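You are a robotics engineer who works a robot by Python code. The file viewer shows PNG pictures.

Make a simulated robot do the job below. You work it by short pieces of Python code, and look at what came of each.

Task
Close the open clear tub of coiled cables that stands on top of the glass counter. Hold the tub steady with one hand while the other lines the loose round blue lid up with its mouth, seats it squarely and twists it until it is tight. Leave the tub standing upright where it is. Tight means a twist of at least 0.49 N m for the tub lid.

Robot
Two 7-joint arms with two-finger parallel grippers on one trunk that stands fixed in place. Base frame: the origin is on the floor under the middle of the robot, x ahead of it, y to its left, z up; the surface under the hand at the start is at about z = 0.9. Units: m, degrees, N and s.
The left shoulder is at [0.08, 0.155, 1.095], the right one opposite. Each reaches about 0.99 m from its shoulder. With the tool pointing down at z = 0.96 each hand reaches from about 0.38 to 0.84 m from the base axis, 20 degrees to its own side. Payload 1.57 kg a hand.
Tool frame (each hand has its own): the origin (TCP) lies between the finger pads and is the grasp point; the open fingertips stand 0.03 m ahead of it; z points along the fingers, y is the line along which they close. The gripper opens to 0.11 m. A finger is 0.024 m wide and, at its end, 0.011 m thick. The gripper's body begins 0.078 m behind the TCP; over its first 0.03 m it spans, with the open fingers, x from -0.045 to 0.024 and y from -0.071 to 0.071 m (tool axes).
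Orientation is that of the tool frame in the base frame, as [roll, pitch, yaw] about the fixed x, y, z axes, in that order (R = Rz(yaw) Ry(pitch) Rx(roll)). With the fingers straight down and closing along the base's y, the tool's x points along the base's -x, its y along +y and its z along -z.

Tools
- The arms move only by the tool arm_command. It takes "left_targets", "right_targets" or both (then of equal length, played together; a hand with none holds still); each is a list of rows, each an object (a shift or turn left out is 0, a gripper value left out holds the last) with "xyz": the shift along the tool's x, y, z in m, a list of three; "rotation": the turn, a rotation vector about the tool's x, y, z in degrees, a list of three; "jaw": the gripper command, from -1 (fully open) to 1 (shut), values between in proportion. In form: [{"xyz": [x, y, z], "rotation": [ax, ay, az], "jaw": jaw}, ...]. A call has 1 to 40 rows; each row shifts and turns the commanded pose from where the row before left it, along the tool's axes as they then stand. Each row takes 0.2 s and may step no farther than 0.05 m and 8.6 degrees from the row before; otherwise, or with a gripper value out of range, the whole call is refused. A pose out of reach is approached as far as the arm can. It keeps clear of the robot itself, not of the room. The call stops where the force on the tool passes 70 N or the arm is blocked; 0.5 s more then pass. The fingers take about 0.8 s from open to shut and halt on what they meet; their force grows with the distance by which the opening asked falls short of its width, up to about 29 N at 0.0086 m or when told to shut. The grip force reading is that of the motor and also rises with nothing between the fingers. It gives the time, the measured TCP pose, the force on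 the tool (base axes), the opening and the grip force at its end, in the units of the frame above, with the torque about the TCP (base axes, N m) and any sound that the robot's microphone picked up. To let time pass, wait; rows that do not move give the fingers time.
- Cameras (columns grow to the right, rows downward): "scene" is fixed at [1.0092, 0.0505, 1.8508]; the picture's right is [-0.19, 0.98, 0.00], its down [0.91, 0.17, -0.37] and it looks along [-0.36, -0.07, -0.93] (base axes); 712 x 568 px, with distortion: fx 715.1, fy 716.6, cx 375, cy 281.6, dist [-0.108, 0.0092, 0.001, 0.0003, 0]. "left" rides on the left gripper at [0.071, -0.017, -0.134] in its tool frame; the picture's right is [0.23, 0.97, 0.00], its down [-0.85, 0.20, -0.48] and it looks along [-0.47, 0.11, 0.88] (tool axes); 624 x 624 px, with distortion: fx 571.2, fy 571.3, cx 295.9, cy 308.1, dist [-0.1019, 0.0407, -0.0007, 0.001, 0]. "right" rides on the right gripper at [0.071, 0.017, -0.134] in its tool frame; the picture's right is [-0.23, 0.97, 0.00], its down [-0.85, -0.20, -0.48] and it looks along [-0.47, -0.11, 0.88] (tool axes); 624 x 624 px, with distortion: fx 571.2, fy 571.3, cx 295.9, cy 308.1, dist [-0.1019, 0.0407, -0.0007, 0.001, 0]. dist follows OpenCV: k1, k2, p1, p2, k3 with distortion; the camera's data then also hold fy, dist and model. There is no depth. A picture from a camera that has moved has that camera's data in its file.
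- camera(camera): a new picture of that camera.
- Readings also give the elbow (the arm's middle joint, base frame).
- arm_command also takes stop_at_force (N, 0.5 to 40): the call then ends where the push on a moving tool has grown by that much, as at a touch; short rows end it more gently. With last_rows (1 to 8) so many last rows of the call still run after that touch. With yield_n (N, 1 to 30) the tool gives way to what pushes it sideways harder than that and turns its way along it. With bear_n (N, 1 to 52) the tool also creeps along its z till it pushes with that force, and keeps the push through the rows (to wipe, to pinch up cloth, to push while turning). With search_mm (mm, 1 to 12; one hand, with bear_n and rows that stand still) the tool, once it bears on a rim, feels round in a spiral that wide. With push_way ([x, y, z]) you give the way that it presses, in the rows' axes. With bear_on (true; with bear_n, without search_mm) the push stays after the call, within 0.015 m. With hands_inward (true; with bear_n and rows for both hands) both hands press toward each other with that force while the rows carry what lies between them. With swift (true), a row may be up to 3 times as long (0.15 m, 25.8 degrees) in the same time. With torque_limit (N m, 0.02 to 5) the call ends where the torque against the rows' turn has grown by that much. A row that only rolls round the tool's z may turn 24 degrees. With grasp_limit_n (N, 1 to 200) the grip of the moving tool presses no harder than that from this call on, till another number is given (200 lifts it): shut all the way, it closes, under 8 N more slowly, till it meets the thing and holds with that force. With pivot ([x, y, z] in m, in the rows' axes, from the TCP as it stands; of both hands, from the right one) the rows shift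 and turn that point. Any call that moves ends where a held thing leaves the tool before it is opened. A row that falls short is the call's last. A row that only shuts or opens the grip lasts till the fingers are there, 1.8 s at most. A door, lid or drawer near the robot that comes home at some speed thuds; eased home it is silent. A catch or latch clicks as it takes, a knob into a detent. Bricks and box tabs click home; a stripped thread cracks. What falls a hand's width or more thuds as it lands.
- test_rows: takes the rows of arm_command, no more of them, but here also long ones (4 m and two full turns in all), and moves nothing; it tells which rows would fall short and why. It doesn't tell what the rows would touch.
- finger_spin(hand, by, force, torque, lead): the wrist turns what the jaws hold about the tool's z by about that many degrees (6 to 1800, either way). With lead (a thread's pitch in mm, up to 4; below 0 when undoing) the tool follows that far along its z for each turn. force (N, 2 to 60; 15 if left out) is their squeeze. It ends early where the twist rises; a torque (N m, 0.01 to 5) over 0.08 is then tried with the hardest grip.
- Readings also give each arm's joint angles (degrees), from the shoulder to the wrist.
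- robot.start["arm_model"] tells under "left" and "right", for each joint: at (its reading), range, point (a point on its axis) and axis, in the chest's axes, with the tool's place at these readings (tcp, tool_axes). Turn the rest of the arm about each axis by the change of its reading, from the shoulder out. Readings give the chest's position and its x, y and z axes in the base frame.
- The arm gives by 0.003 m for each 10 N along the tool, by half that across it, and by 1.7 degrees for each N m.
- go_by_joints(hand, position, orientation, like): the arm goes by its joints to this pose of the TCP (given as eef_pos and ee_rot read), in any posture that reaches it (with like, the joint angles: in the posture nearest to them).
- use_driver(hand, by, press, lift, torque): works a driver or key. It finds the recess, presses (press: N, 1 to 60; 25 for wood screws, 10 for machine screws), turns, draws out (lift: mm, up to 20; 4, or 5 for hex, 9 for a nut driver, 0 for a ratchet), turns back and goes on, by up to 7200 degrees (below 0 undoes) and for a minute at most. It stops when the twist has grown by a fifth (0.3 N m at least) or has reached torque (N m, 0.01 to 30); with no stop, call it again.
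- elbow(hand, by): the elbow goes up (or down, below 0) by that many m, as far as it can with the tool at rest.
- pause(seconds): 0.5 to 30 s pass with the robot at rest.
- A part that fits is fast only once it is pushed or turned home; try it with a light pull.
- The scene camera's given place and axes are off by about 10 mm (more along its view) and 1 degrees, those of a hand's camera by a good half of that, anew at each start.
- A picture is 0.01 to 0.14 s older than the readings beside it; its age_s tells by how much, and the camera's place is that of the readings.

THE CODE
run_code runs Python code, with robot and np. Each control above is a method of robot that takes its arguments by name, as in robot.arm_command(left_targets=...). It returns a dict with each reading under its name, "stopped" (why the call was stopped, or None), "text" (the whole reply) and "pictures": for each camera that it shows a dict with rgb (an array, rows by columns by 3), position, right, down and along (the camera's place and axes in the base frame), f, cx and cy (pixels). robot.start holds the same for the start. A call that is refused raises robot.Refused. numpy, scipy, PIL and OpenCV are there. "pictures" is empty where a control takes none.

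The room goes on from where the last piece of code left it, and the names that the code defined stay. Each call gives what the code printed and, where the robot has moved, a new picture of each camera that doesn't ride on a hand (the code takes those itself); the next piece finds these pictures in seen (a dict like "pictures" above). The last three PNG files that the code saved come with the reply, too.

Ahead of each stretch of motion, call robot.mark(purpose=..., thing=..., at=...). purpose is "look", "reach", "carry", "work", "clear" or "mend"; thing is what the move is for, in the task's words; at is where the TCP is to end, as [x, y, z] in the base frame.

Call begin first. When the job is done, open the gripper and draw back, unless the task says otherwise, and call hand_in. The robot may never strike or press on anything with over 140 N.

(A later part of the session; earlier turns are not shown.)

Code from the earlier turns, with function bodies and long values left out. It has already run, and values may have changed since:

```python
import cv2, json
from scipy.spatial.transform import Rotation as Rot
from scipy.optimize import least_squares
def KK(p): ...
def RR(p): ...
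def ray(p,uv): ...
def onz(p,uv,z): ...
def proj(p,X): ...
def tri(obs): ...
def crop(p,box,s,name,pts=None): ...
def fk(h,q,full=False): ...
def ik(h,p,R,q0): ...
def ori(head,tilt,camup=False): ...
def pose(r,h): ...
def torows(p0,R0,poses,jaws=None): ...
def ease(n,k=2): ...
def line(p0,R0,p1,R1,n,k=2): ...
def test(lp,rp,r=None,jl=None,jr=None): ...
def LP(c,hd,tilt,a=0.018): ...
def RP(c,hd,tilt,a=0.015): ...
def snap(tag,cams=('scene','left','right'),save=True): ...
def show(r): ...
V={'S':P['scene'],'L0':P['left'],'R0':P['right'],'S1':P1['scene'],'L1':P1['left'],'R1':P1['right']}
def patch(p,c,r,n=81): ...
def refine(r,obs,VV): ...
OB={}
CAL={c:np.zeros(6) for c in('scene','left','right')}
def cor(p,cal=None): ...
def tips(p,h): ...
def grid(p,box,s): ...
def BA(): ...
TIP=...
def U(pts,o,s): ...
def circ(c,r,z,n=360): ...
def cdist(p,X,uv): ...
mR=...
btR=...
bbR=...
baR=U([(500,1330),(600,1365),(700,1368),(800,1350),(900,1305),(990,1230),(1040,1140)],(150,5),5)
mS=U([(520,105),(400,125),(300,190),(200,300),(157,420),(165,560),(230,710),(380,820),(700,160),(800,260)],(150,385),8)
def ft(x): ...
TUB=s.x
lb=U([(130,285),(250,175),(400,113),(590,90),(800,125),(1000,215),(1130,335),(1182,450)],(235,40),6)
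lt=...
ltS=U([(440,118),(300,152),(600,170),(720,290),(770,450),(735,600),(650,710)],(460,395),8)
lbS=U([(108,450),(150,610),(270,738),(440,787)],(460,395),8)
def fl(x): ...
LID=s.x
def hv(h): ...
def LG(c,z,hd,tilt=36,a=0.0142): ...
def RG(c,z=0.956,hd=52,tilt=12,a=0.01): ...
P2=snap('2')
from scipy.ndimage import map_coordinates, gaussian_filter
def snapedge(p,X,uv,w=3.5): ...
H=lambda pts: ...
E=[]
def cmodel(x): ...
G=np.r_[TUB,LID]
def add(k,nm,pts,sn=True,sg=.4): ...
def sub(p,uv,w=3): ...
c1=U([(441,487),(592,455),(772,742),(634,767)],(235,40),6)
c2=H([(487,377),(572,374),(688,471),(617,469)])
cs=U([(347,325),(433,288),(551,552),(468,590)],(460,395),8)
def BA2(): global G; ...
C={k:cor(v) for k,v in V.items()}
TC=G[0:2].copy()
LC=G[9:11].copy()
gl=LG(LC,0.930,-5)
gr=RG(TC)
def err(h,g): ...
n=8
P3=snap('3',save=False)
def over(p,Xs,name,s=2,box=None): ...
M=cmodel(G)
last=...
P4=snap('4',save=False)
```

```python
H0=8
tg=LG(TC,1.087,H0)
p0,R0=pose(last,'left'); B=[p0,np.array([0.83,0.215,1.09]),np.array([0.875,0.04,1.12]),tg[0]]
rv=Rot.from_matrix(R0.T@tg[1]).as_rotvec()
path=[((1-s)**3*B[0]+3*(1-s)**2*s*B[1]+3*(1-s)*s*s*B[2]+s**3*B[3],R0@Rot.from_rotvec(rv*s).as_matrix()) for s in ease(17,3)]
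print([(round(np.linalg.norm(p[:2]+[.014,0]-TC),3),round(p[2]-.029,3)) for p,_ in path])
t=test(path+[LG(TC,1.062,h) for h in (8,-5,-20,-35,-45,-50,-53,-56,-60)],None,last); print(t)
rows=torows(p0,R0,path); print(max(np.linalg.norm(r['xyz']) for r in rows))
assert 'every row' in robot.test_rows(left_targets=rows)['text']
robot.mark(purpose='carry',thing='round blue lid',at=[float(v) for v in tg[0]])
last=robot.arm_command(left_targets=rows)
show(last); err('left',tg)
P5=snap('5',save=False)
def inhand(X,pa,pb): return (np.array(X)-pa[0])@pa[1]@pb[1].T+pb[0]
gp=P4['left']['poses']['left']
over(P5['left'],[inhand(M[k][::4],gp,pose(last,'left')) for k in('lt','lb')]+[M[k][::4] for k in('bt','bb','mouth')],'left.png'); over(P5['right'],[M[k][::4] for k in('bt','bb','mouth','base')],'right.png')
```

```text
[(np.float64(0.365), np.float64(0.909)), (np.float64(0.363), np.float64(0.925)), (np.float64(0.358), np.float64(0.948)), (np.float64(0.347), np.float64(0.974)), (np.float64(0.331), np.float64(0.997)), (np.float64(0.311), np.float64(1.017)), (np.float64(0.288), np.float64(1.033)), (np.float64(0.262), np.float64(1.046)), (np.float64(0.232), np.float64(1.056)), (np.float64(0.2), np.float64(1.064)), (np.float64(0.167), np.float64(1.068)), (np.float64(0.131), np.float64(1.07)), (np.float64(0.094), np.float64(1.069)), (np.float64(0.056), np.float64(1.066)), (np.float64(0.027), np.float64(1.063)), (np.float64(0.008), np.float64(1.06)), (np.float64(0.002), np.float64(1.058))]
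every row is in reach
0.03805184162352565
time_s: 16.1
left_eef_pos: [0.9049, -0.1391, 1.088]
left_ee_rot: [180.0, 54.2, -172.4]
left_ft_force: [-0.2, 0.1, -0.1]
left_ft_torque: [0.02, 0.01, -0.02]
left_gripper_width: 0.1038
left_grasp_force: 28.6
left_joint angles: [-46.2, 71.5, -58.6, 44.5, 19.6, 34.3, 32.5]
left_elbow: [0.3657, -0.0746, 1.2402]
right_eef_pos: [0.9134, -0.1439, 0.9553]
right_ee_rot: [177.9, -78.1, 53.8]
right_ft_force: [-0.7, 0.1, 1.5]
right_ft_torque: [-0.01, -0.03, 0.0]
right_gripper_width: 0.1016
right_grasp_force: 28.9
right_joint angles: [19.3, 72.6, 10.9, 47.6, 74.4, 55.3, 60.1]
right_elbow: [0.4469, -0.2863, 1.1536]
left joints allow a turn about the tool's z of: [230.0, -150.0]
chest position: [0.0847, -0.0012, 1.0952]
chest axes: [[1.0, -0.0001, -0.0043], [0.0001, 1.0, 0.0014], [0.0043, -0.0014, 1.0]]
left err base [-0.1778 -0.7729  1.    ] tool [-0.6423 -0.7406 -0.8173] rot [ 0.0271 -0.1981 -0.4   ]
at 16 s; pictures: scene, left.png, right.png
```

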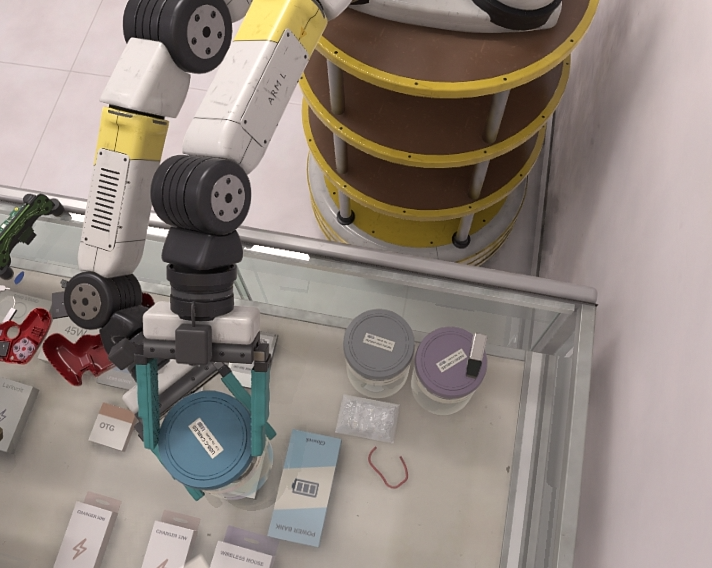

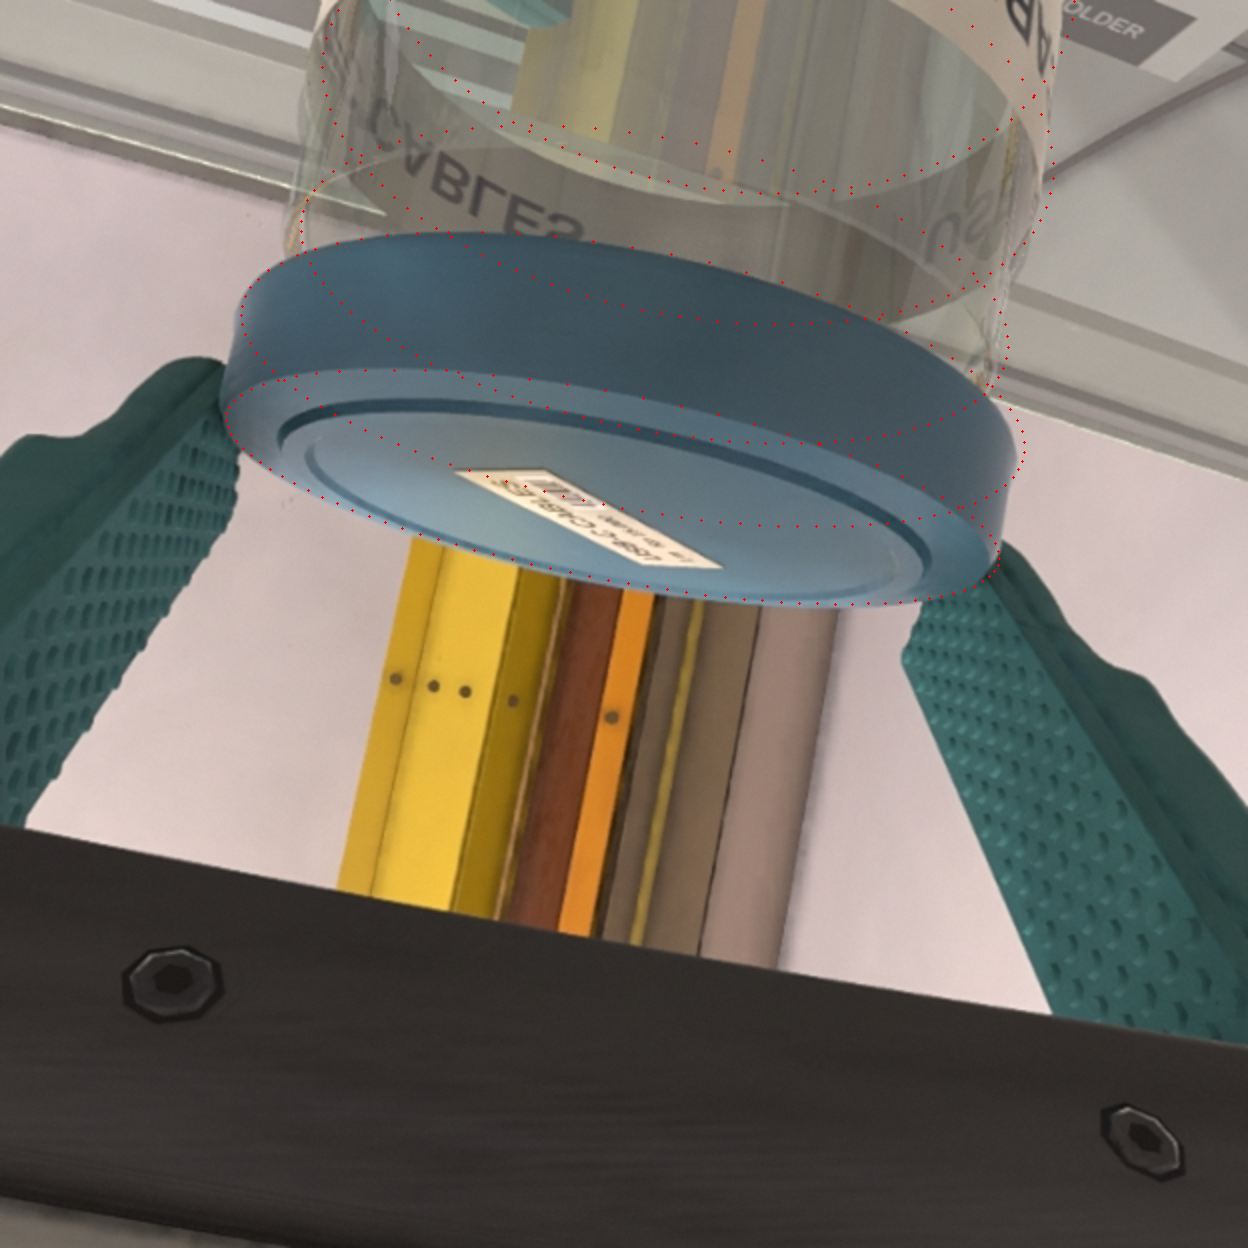

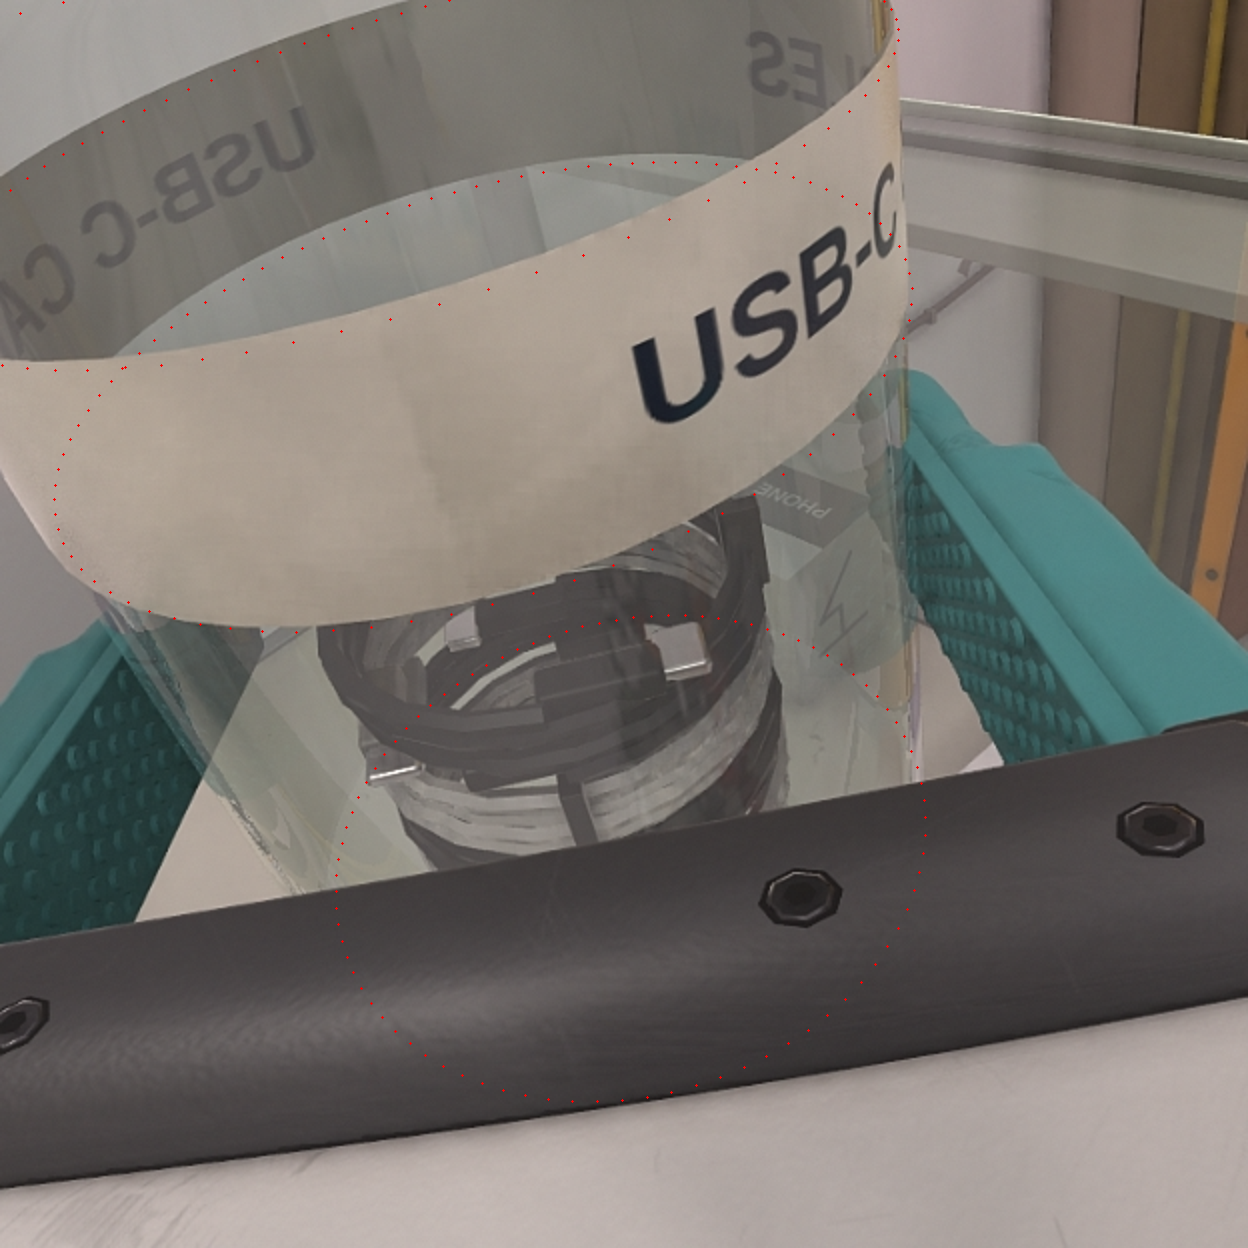

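```python
crop(P5['left'],(125,0,335,160),7,'a.png'); crop(P5['left'],(335,0,545,220),6,'b.png'); crop(P5['scene'],(135,370,295,520),8,'c.png')
```

```text
at 16 s; pictures: a.png, b.png, c.png
```

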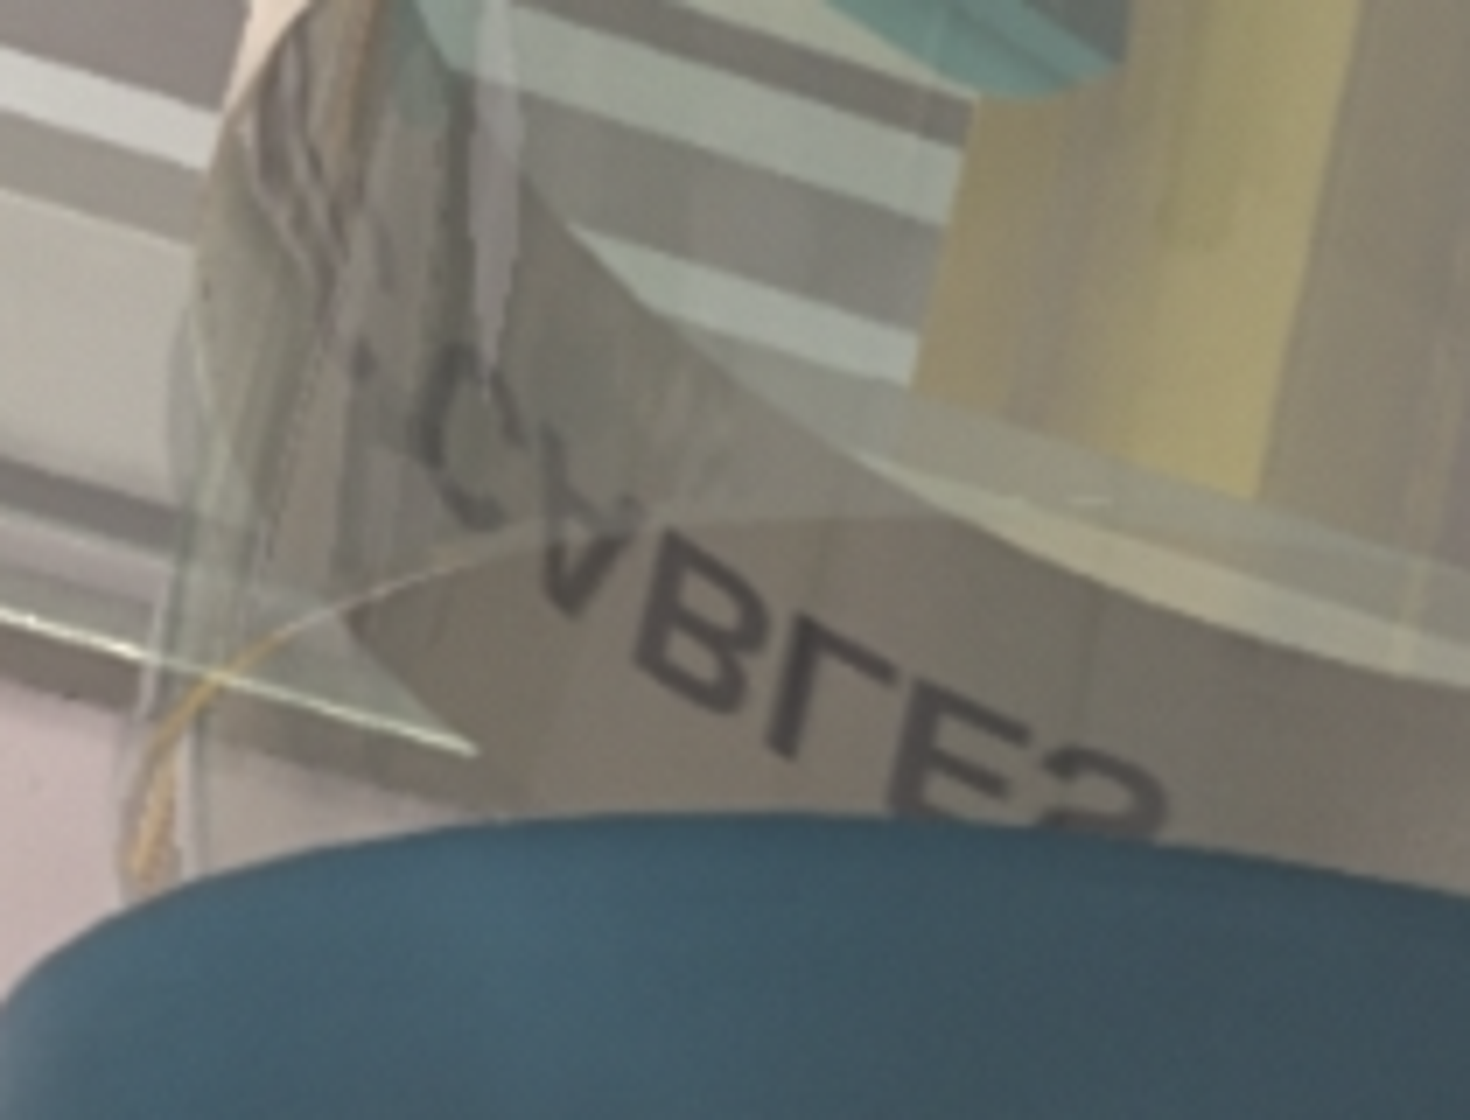

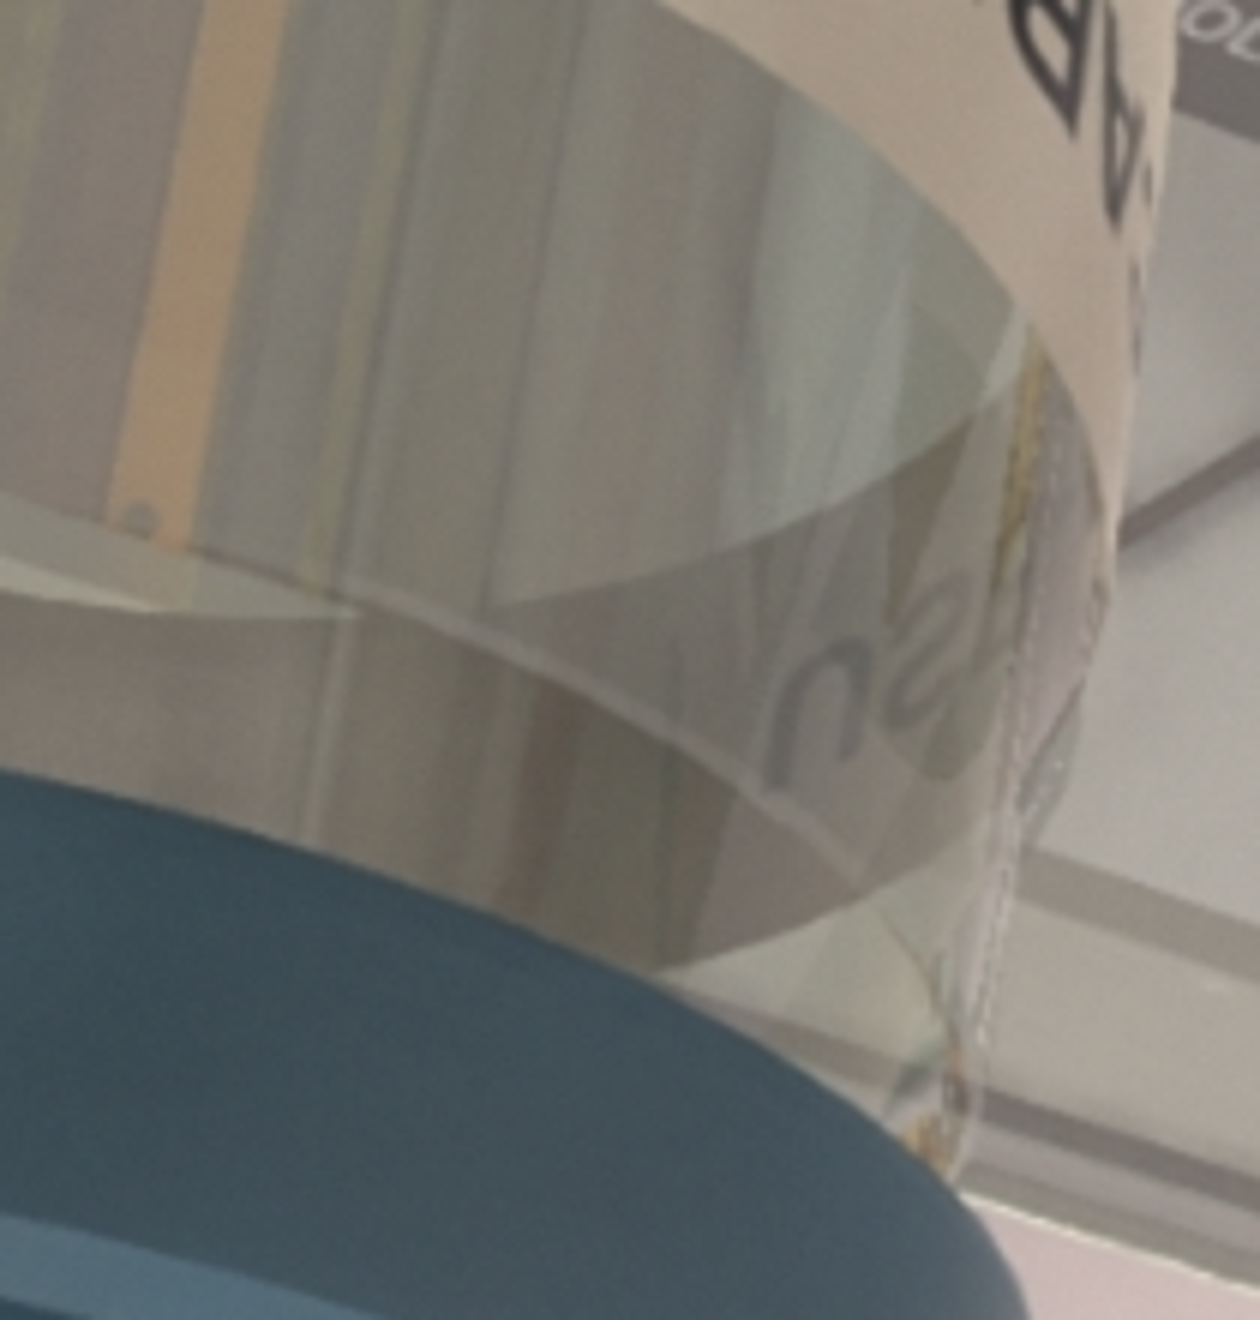

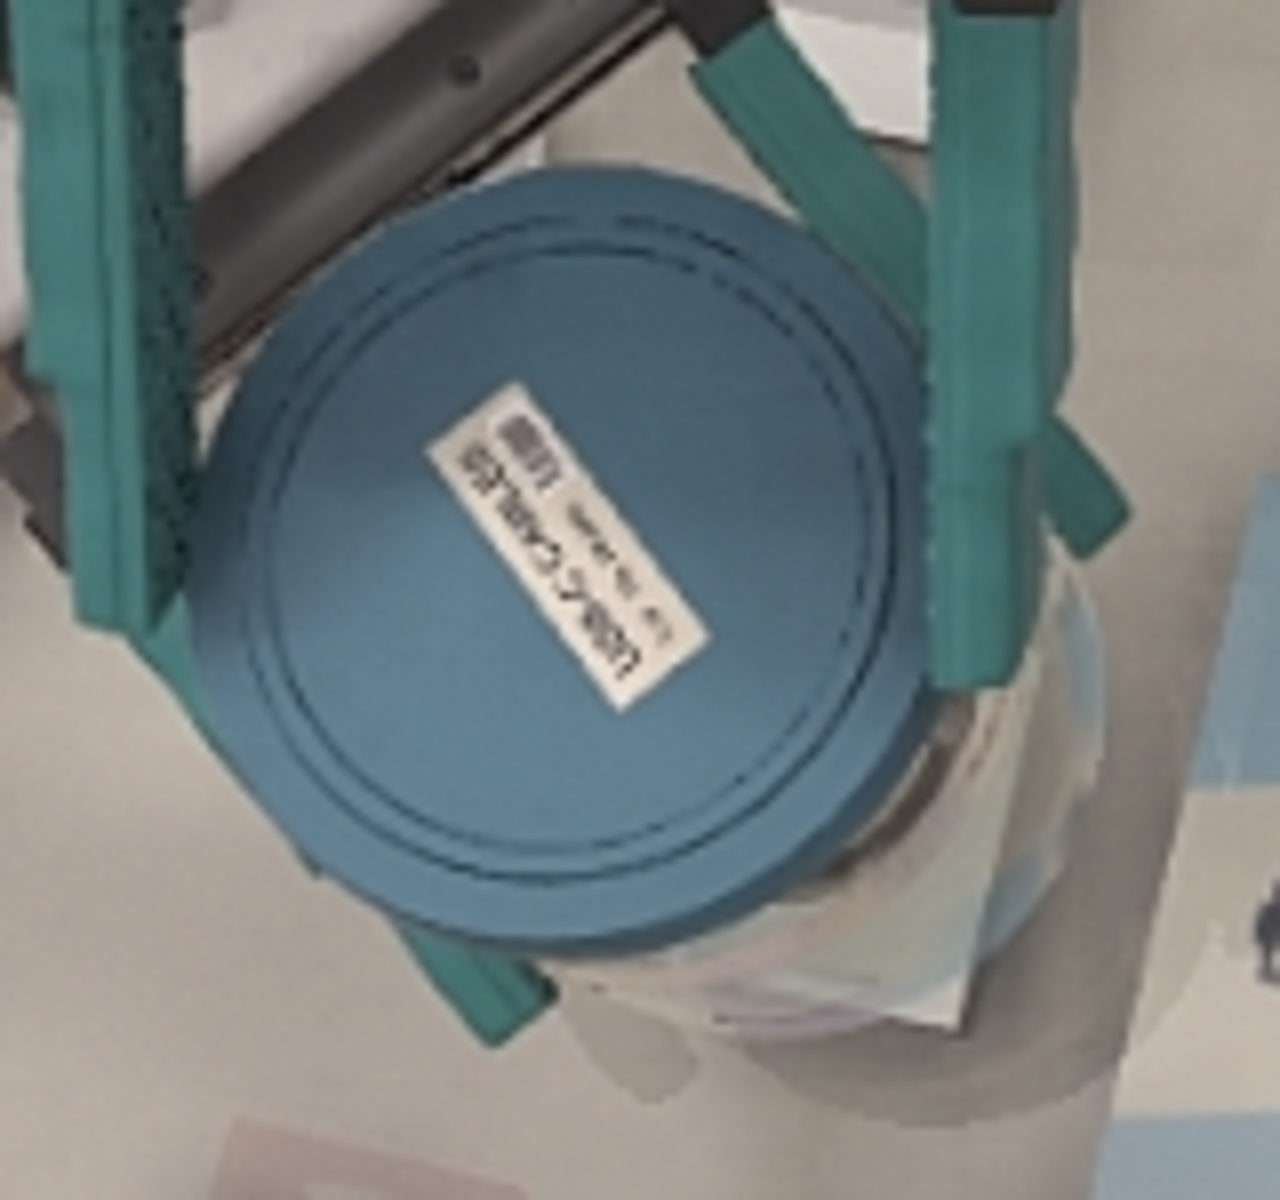

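```python
def body(c,tilt,r,dz,n=360):
    R=Rot.from_rotvec([tilt[0],tilt[1],0]).as_matrix(); return circ([0,0],r,dz,n)@R.T+np.array(c)
def lidm(x): return {'lb':body(x[:3],x[3:5],G[13],0),'lt':body(x[:3],x[3:5],G[11],G[12]-G[14])}
def tubm(x): return {'mouth':body(x[:3],x[3:5],G[2],0),'bt':body(x[:3],x[3:5],G[4],G[5]-G[3]),'bb':body(x[:3],x[3:5],G[4],G[6]-G[3])}
def fit(model,obs,x0,ts=0.05):
    f=lambda x:np.concatenate([cdist(c,model(x)[nm],pts)/sg for c,nm,pts,sg in obs]+[x[3:5]/ts])
    s=least_squares(f,x0,x_scale=.01,loss='soft_l1'); sd=np.sqrt(np.diag(np.linalg.inv(s.jac.T@s.jac)))
    print('  c',s.x[:3],'tilt',np.degrees(s.x[3:5]),'sd mm',sd[:3]*1000,'rms',np.sqrt(np.mean(s.fun**2)).round(2)); return s.x
cL=cor(P5['left']); cR=cor(P5['right']); cS=cor(P5['scene'])
xl=np.r_[inhand([np.r_[LC,G[14]]],gp,pose(last,'left'))[0],0,0]; print(xl); m=lidm(xl)
o=[(cL,'lb',snapedge(cL,m['lb'],H([(250,289),(300,254),(380,235),(480,232),(600,243),(720,268),(840,308),(930,351),(990,397),(1013,440)])),.4),
   (cL,'lt',snapedge(cL,m['lt'],H([(300,376),(400,368),(520,374),(640,394),(780,433),(880,474),(260,467),(350,511),(480,556),(620,587),(760,603),(860,604),(950,595)])),.4)]
print('lid'); xl=fit(lidm,o,xl)
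print(' scene label',onz(cS,U([(568,547)],(135,370),8),xl[2]+0.015))
xt=np.r_[TC,G[3],0,0]; m=tubm(xt); A=lambda p:U(p,(125,0),7); Bb=lambda p:U(p,(335,0),6)
oL=[(cL,'bt',snapedge(cL,m['bt'],np.vstack([A([(285,30),(250,85),(380,660),(440,725)]),Bb([(700,28),(820,110),(940,215),(1020,312),(1085,450),(720,958),(830,915)])]),2),.5),
    (cL,'bb',snapedge(cL,m['bb'],np.vstack([A([(600,262),(740,380),(900,487),(1100,582),(1300,655),(1440,685)]),Bb([(100,606),(260,618),(560,595),(720,553),(860,488),(950,430)])]),2),.5),
    (cL,'mouth',np.vstack([A([(118,830),(135,745)]),Bb([(982,1110)])]),1)]
print('tub L'); fit(tubm,oL,xt); xtL=fit(tubm,oL,xt,0.004)
oR=[(cR,'bt',snapedge(cR,m['bt'],H([(40,360),(150,353),(300,326),(450,284),(600,234),(750,161),(840,100),(40,154),(160,89),(300,32)])),.5),
    (cR,'bb',snapedge(cR,m['bb'],H([(120,601),(200,621),(330,624),(480,598),(620,551),(760,480),(850,408),(200,301),(330,233),(480,177),(620,154),(710,154)])),.5)]
print('tub R'); fit(tubm,oR,xt); xtR=fit(tubm,oR,xt,0.004)
print('both'); xtB=fit(tubm,oL+oR,xt)
over(P5['left'],[v[::3] for v in list(lidm(xl).values())+list(tubm(xtL).values())],'left.png',3,(90,0,550,330))
```

```text
[ 0.9188 -0.1368  1.0591  0.      0.    ]
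lid
  c [ 0.9203 -0.137   1.0592] tilt [ 0.1612 -0.5873] sd mm [0.1592 0.0813 0.0726] rms 2.01
 scene label [[ 0.919  -0.1381  1.0742]]
tub L
  c [ 0.9192 -0.138   1.0477] tilt [ 0.0845 -0.1795] sd mm [0.2061 0.1009 0.1789] rms 0.62
  c [ 0.9191 -0.138   1.0478] tilt [ 0.0671 -0.158 ] sd mm [0.2017 0.0995 0.173 ] rms 0.64
tub R
  c [ 0.918  -0.1368  1.0463] tilt [ 0.0783 -0.0173] sd mm [0.0889 0.1198 0.0645] rms 0.44
  c [ 0.918  -0.1368  1.0463] tilt [ 0.0756 -0.0173] sd mm [0.0886 0.1196 0.0644] rms 0.44
both
  c [ 0.9189 -0.138   1.0469] tilt [ 0.1958 -0.8802] sd mm [0.1956 0.1205 0.0723] rms 4.87
at 16 s; pictures: left.png
```

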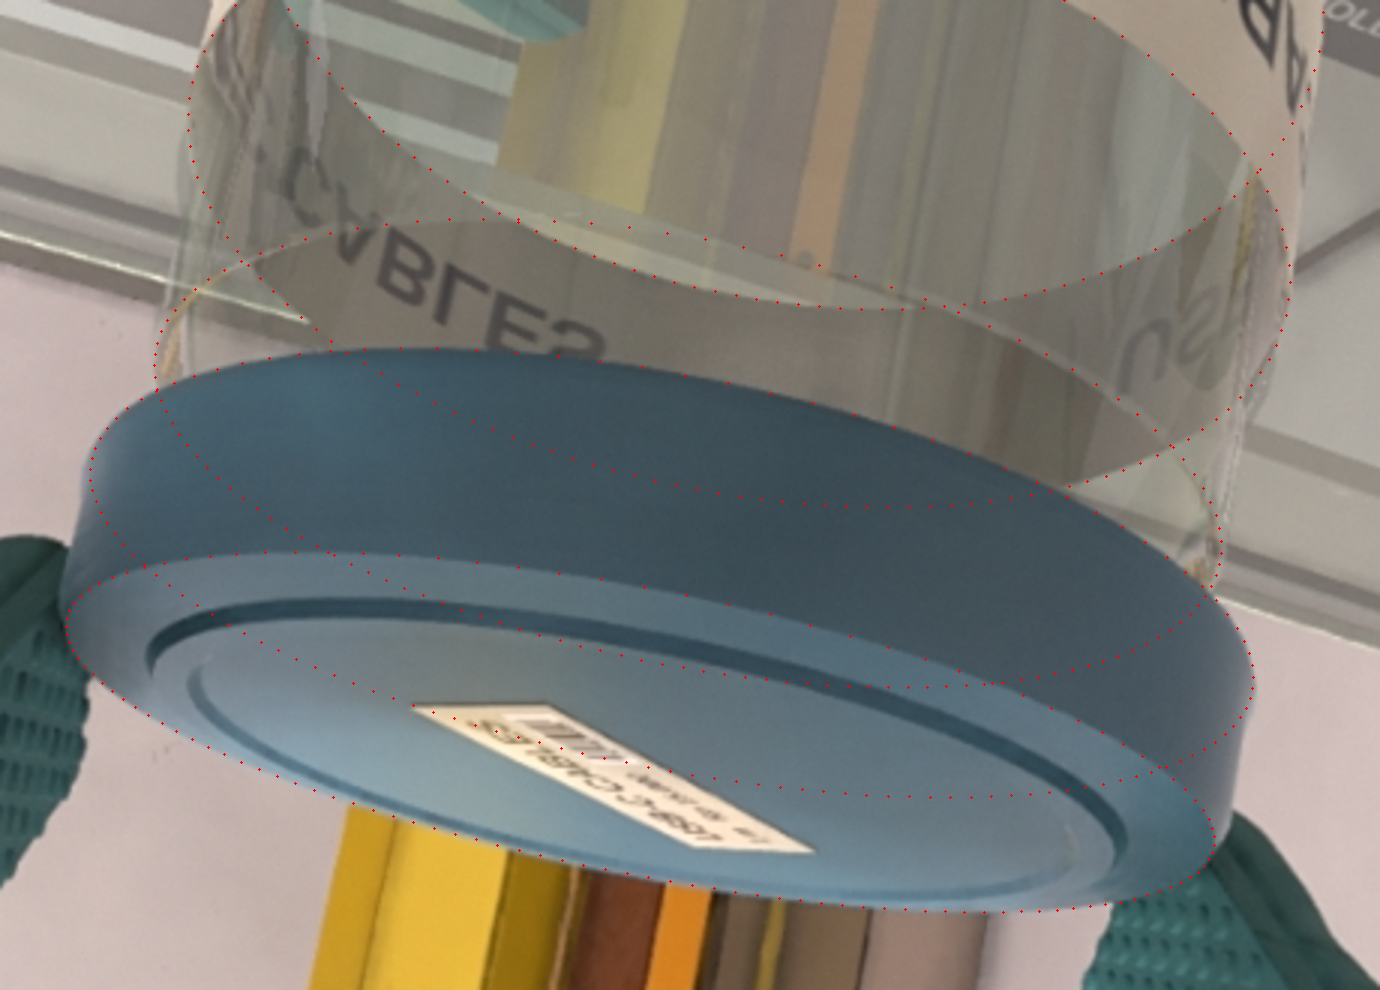

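```python
p0,R0=pose(last,'left'); LIDT=R0.T@(xl[:3]-p0)  # lid bottom centre in tool frame
R1=Rot.from_rotvec([0,0.4,0],degrees=True).as_matrix()@R0
dz=[.002,.005,.008,.011,.013,.015,.0165,.018,.0195,.021,.0225,.024,.0255,.027]
path=[(p0+np.array([-.001,-.001,0])*min(1,(i+1)/2)-[0,0,d],R1) for i,d in enumerate(dz)]
robot.mark(purpose='carry',thing='round blue lid',at=[float(v) for v in p0+[-.001,-.001,-.02]])
last=robot.arm_command(left_targets=torows(p0,R0,path),stop_at_force=4)
show(last); print(pose(last,'left')[0]-p0)
P6=snap('6',save=False)
crop(P6['left'],(90,0,550,330),3,'left.png')
```

```text
time_s: 19.1
left_eef_pos: [0.9048, -0.14, 1.0677]
left_ee_rot: [-180.0, 53.5, -171.9]
left_ft_force: [1.0, -1.4, 0.7]
left_ft_torque: [-0.08, 0.01, -0.07]
left_gripper_width: 0.1038
left_grasp_force: 28.6
left_joint angles: [-46.1, 72.9, -58.4, 44.8, 19.5, 33.7, 33.6]
left_elbow: [0.3684, -0.079, 1.232]
right_eef_pos: [0.9141, -0.1443, 0.9557]
right_ee_rot: [178.0, -78.4, 53.6]
right_ft_force: [-0.9, 1.4, 1.2]
right_ft_torque: [0.0, -0.02, -0.01]
right_gripper_width: 0.1016
right_grasp_force: 28.4
right_joint angles: [19.3, 73.0, 11.0, 47.0, 74.4, 55.6, 60.3]
right_elbow: [0.4501, -0.2871, 1.1558]
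left joints allow a turn about the tool's z of: [240.0, -150.0]
chest position: [0.0847, -0.0013, 1.0952]
chest axes: [[1.0, 0.0, -0.0043], [0.0, 1.0, 0.0014], [0.0043, -0.0014, 1.0]]
stopped in row 12 (left hand): the force on the tool changed by as much as was asked; the commanded pose now lies on the row's line, as far along as the tool got
[-0.0001 -0.0009 -0.0203]
at 19 s; pictures: scene, left.png
```

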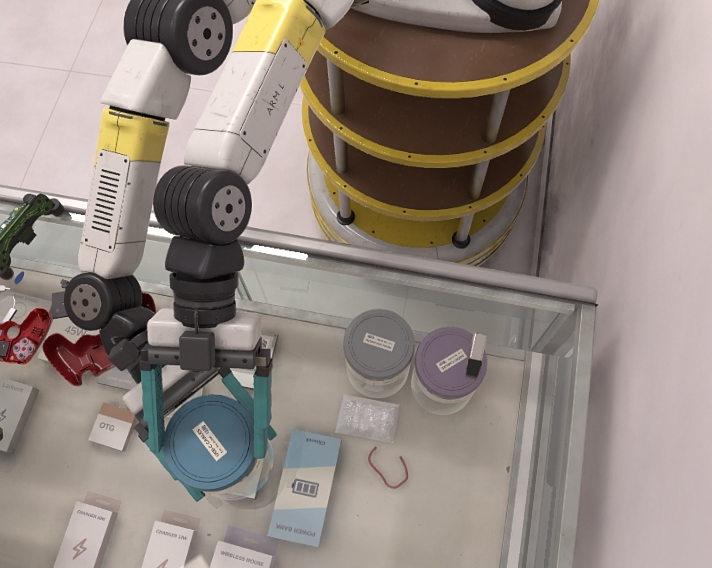

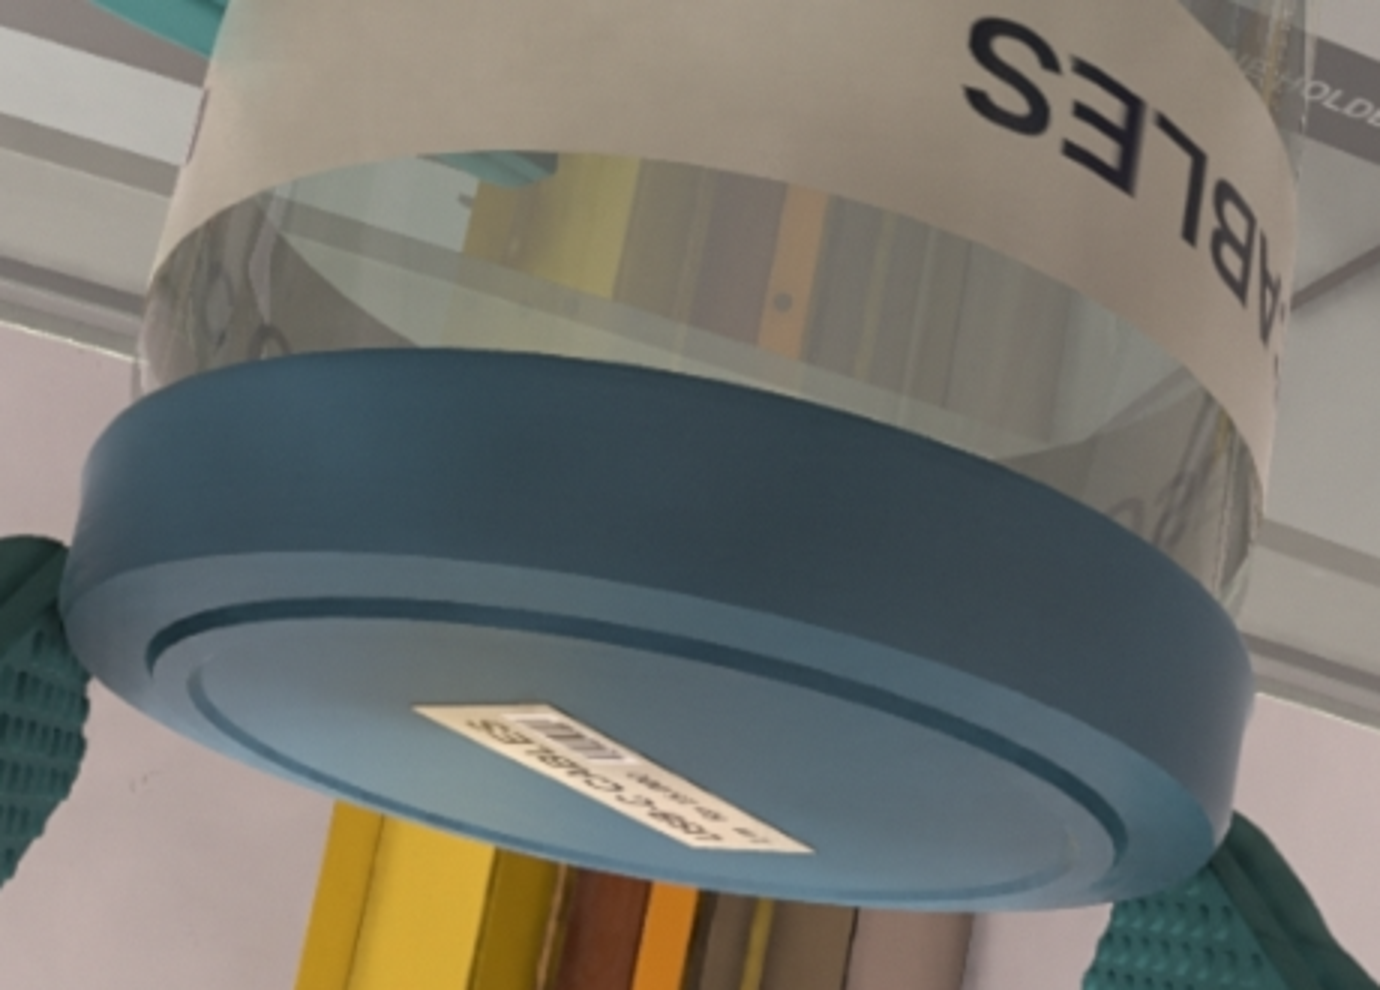

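```python
def arcpts(c,X,center,lo,hi,n,ymax=None):
    # points of circle X whose bearing from the direction toward the camera lies in [lo,hi] deg
    d=c['position'][:2]-center[:2]; a0=np.degrees(np.arctan2(d[1],d[0])); idx=(np.round(a0+np.linspace(lo,hi,n)).astype(int))%360
    q=proj(c,X[idx]); return q[(q[:,0]>8)&(q[:,0]<615)&(q[:,1]>8)&(q[:,1]<420)]
def qfit(model,obs,x0,ts):
    f=lambda x:np.concatenate([cdist(c,model(x)[nm],pts)/sg for c,nm,pts,sg in obs]+[x[3:5]/ts])
    s=least_squares(f,x0,x_scale=.01,loss='cauchy'); return s.x,np.median(np.abs(s.fun))
def measure(p,xl0,xt0,ws=(9,4,2)):
    c=cor(p); xl_,xt_=np.array(xl0),np.array(xt0)
    for w in ws:
        m=lidm(xl_); o=[(c,'lb',snapedge(c,m['lb'],arcpts(c,m['lb'],xl_,-62,62,21),w),.4),(c,'lt',snapedge(c,m['lt'],arcpts(c,m['lt'],xl_,-45,45,11),min(w,5)),.4),(c,'lt',snapedge(c,m['lt'],arcpts(c,m['lt'],xl_,90,270,21),w),.4)]
        xl_,e1=qfit(lidm,o,xl_,.05)
        m=tubm(xt_); o=[(c,'bt',snapedge(c,m['bt'],arcpts(c,m['bt'],xt_,-64,64,41),w),.4),(c,'bb',snapedge(c,m['bb'],arcpts(c,m['bb'],xt_,-60,60,31),w),.4)]
        xt_,e2=qfit(tubm,[k for k in o if len(k[2])],xt_,.004)
    print('lid',xl_[:3],np.degrees(xl_[3:]).round(2),'tub',xt_[:3],np.degrees(xt_[3:]).round(2),'diff mm',((xl_-xt_)[:3]*1000).round(2),'fit',round(e1,2),round(e2,2))
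    return xl_,xt_
p,R=pose(last,'left')
xl6,xt6=measure(P6['left'],np.r_[p+R@LIDT,0,0],xtL)
def labelang(p,z=1.053):
    c=cor(p); g=np.linspace(-.036,.036,145); X,Y=np.meshgrid(g,g); pa=patch(c,np.r_[TC,z],.036,145)
    mk=((pa>(np.median(pa)+np.percentile(pa,97))/2)&(X**2+Y**2<.034**2)).astype(np.uint8)
    cn=max(cv2.findContours(cv2.morphologyEx(mk,cv2.MORPH_CLOSE,np.ones((7,7))),cv2.RETR_EXTERNAL,cv2.CHAIN_APPROX_NONE)[0],key=cv2.contourArea)
    mo=cv2.moments(cv2.convexHull(cn)); return round(np.degrees(.5*np.arctan2(2*mo['mu11'],mo['mu20']-mo['mu02'])),1),TC+(np.array([mo['m10'],mo['m01']])/mo['m00']-72)*.0005
print(labelang(P6['scene']))
over(P6['left'],[v[::3] for v in list(lidm(xl6).values())+list(tubm(xt6).values())],'left.png',3,(90,0,550,330))
```

```text
lid [ 0.9209 -0.1391  1.0383] [ 0.06 -0.01] tub [ 0.9208 -0.1392  1.0473] [ 0.01 -0.1 ] diff mm [ 0.15  0.07 -9.03] fit 0.29 0.24
(np.float64(50.9), array([ 0.9188, -0.1383]))
at 19 s; pictures: left.png
```

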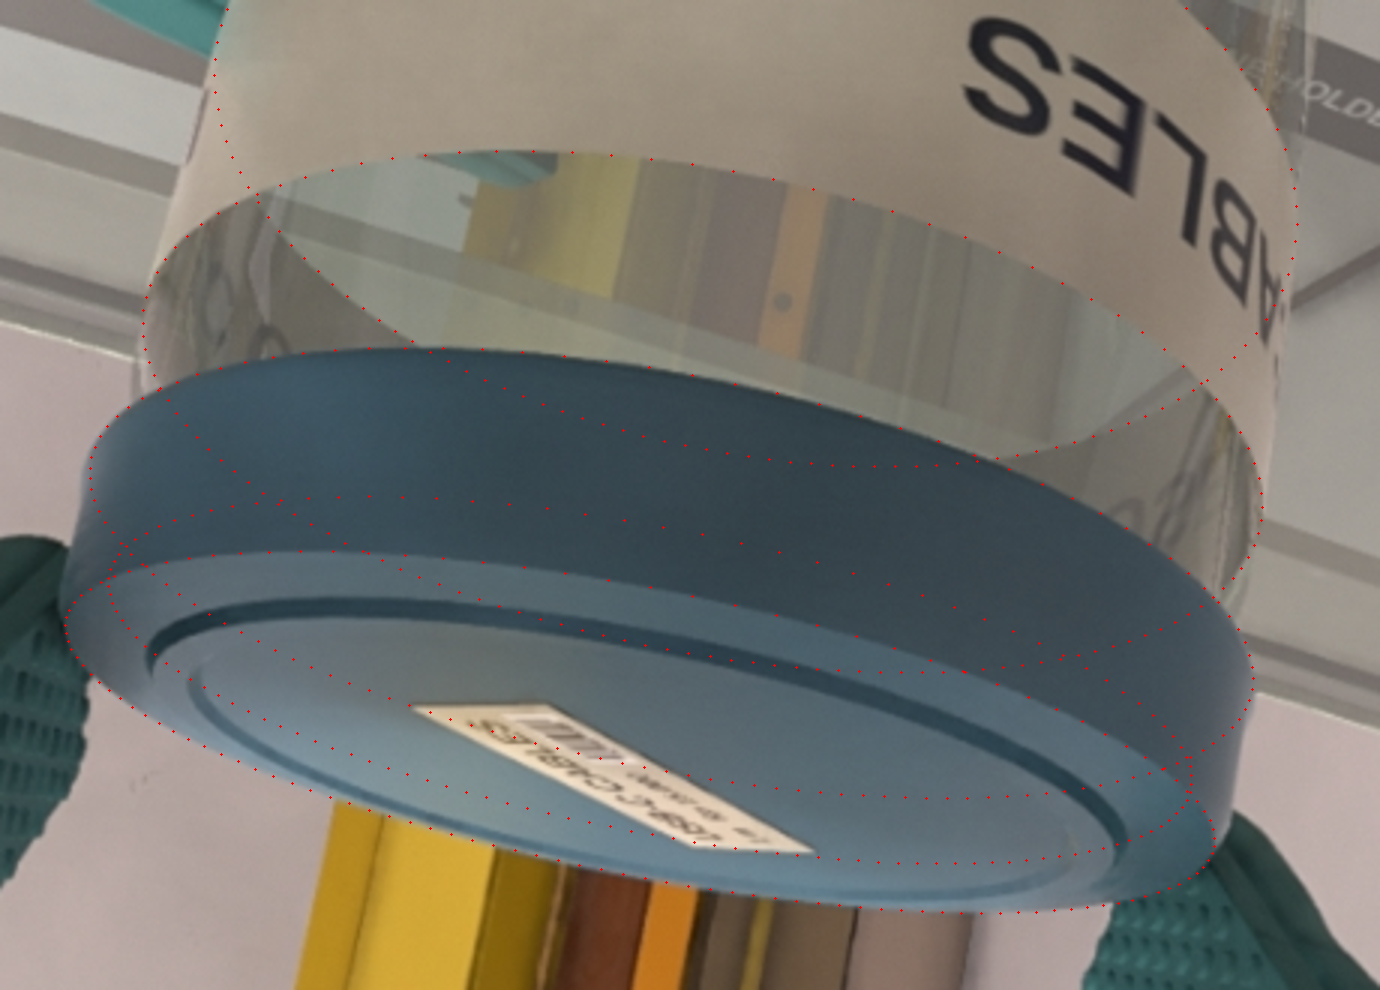

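```python
def heading(R): return np.degrees(np.arctan2(R[1,2],R[0,2]))
def stroke(deg,n,tl,piv,bear=5,k=2):
    global last
    p,R=pose(last,'left'); dn=R.T@np.array([0,0,-1.]); d=np.diff(np.r_[0,ease(n,k)])*deg
    rows=[{'rotation':[float(v) for v in dn*a]} for a in d]
    c=p+R@piv; end=c+Rot.from_rotvec([0,0,-deg],degrees=True).apply(p-c)
    robot.mark(purpose='work',thing='round blue lid',at=[float(v) for v in end])
    kw=dict(bear_n=bear,push_way=[float(v) for v in dn]) if bear else {}
    last=robot.arm_command(left_targets=rows,pivot=[float(v) for v in piv],torque_limit=tl,**kw)
    show(last); print('heading',heading(pose(last,'left')[1]))
p,R=pose(last,'left'); c=p+R@LIDT
print(LIDT,test([(c+Rot.from_rotvec([0,0,-a],degrees=True).apply(p-c),Rot.from_rotvec([0,0,-a],degrees=True).as_matrix()@R) for a in range(5,80,5)],None,last))
stroke(60,14,0.35,LIDT)
P7=snap('7',save=False); p,R=pose(last,'left')
xl7,xt7=measure(P7['left'],np.r_[p+R@LIDT,0,0],np.r_[p+R@LIDT+[0,0,.0095],0,0]); print(labelang(P7['scene']))
over(P7['left'],[v[::3] for v in list(lidm(xl7).values())+list(tubm(xt7).values())],'left.png',3,(90,0,550,330))
```

```text
[0.0142 0.     0.0294] left hand would fall short: row 14, 15 (row 14: the arm is stretched; short by 0.002 m and 3.0 degrees; no clear posture reaches the last pose from here; it does with the tool turned by [7.0, -16.0, 24.0] degrees about the base axes)
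time_s: 22.2
left_eef_pos: [0.9095, -0.1261, 1.0671]
left_ee_rot: [-179.8, 53.8, 128.2]
left_ft_force: [-1.3, -3.0, 4.9]
left_ft_torque: [0.06, 0.14, 0.05]
left_gripper_width: 0.1038
left_grasp_force: 28.8
left_joint angles: [-5.7, 65.2, 19.1, 38.2, 16.0, 40.4, -55.7]
left_elbow: [0.4502, 0.1284, 1.2328]
right_eef_pos: [0.9144, -0.142, 0.9552]
right_ee_rot: [177.6, -78.1, 54.0]
right_ft_force: [1.4, 2.4, 1.3]
right_ft_torque: [-0.16, -0.02, -0.07]
right_gripper_width: 0.1016
right_grasp_force: 29.2
right_joint angles: [19.3, 72.7, 11.0, 47.5, 74.5, 55.2, 60.1]
right_elbow: [0.4451, -0.2858, 1.1562]
left joints allow a turn about the tool's z of: [130.0, -240.0]
chest position: [0.084, -0.0007, 1.0936]
chest axes: [[1.0, 0.0, -0.0042], [0.0, 1.0, 0.0008], [0.0042, -0.0008, 1.0]]
heading -52.04784312421282
lid [ 0.92   -0.1393  1.0388] [-0.2  -0.07] tub [ 0.9202 -0.1395  1.0481] [-0.11  0.07] diff mm [-0.17  0.17 -9.37] fit 0.3 0.38
(np.float64(-9.1), array([ 0.9185, -0.1374]))
at 22 s; pictures: scene, left.png
```

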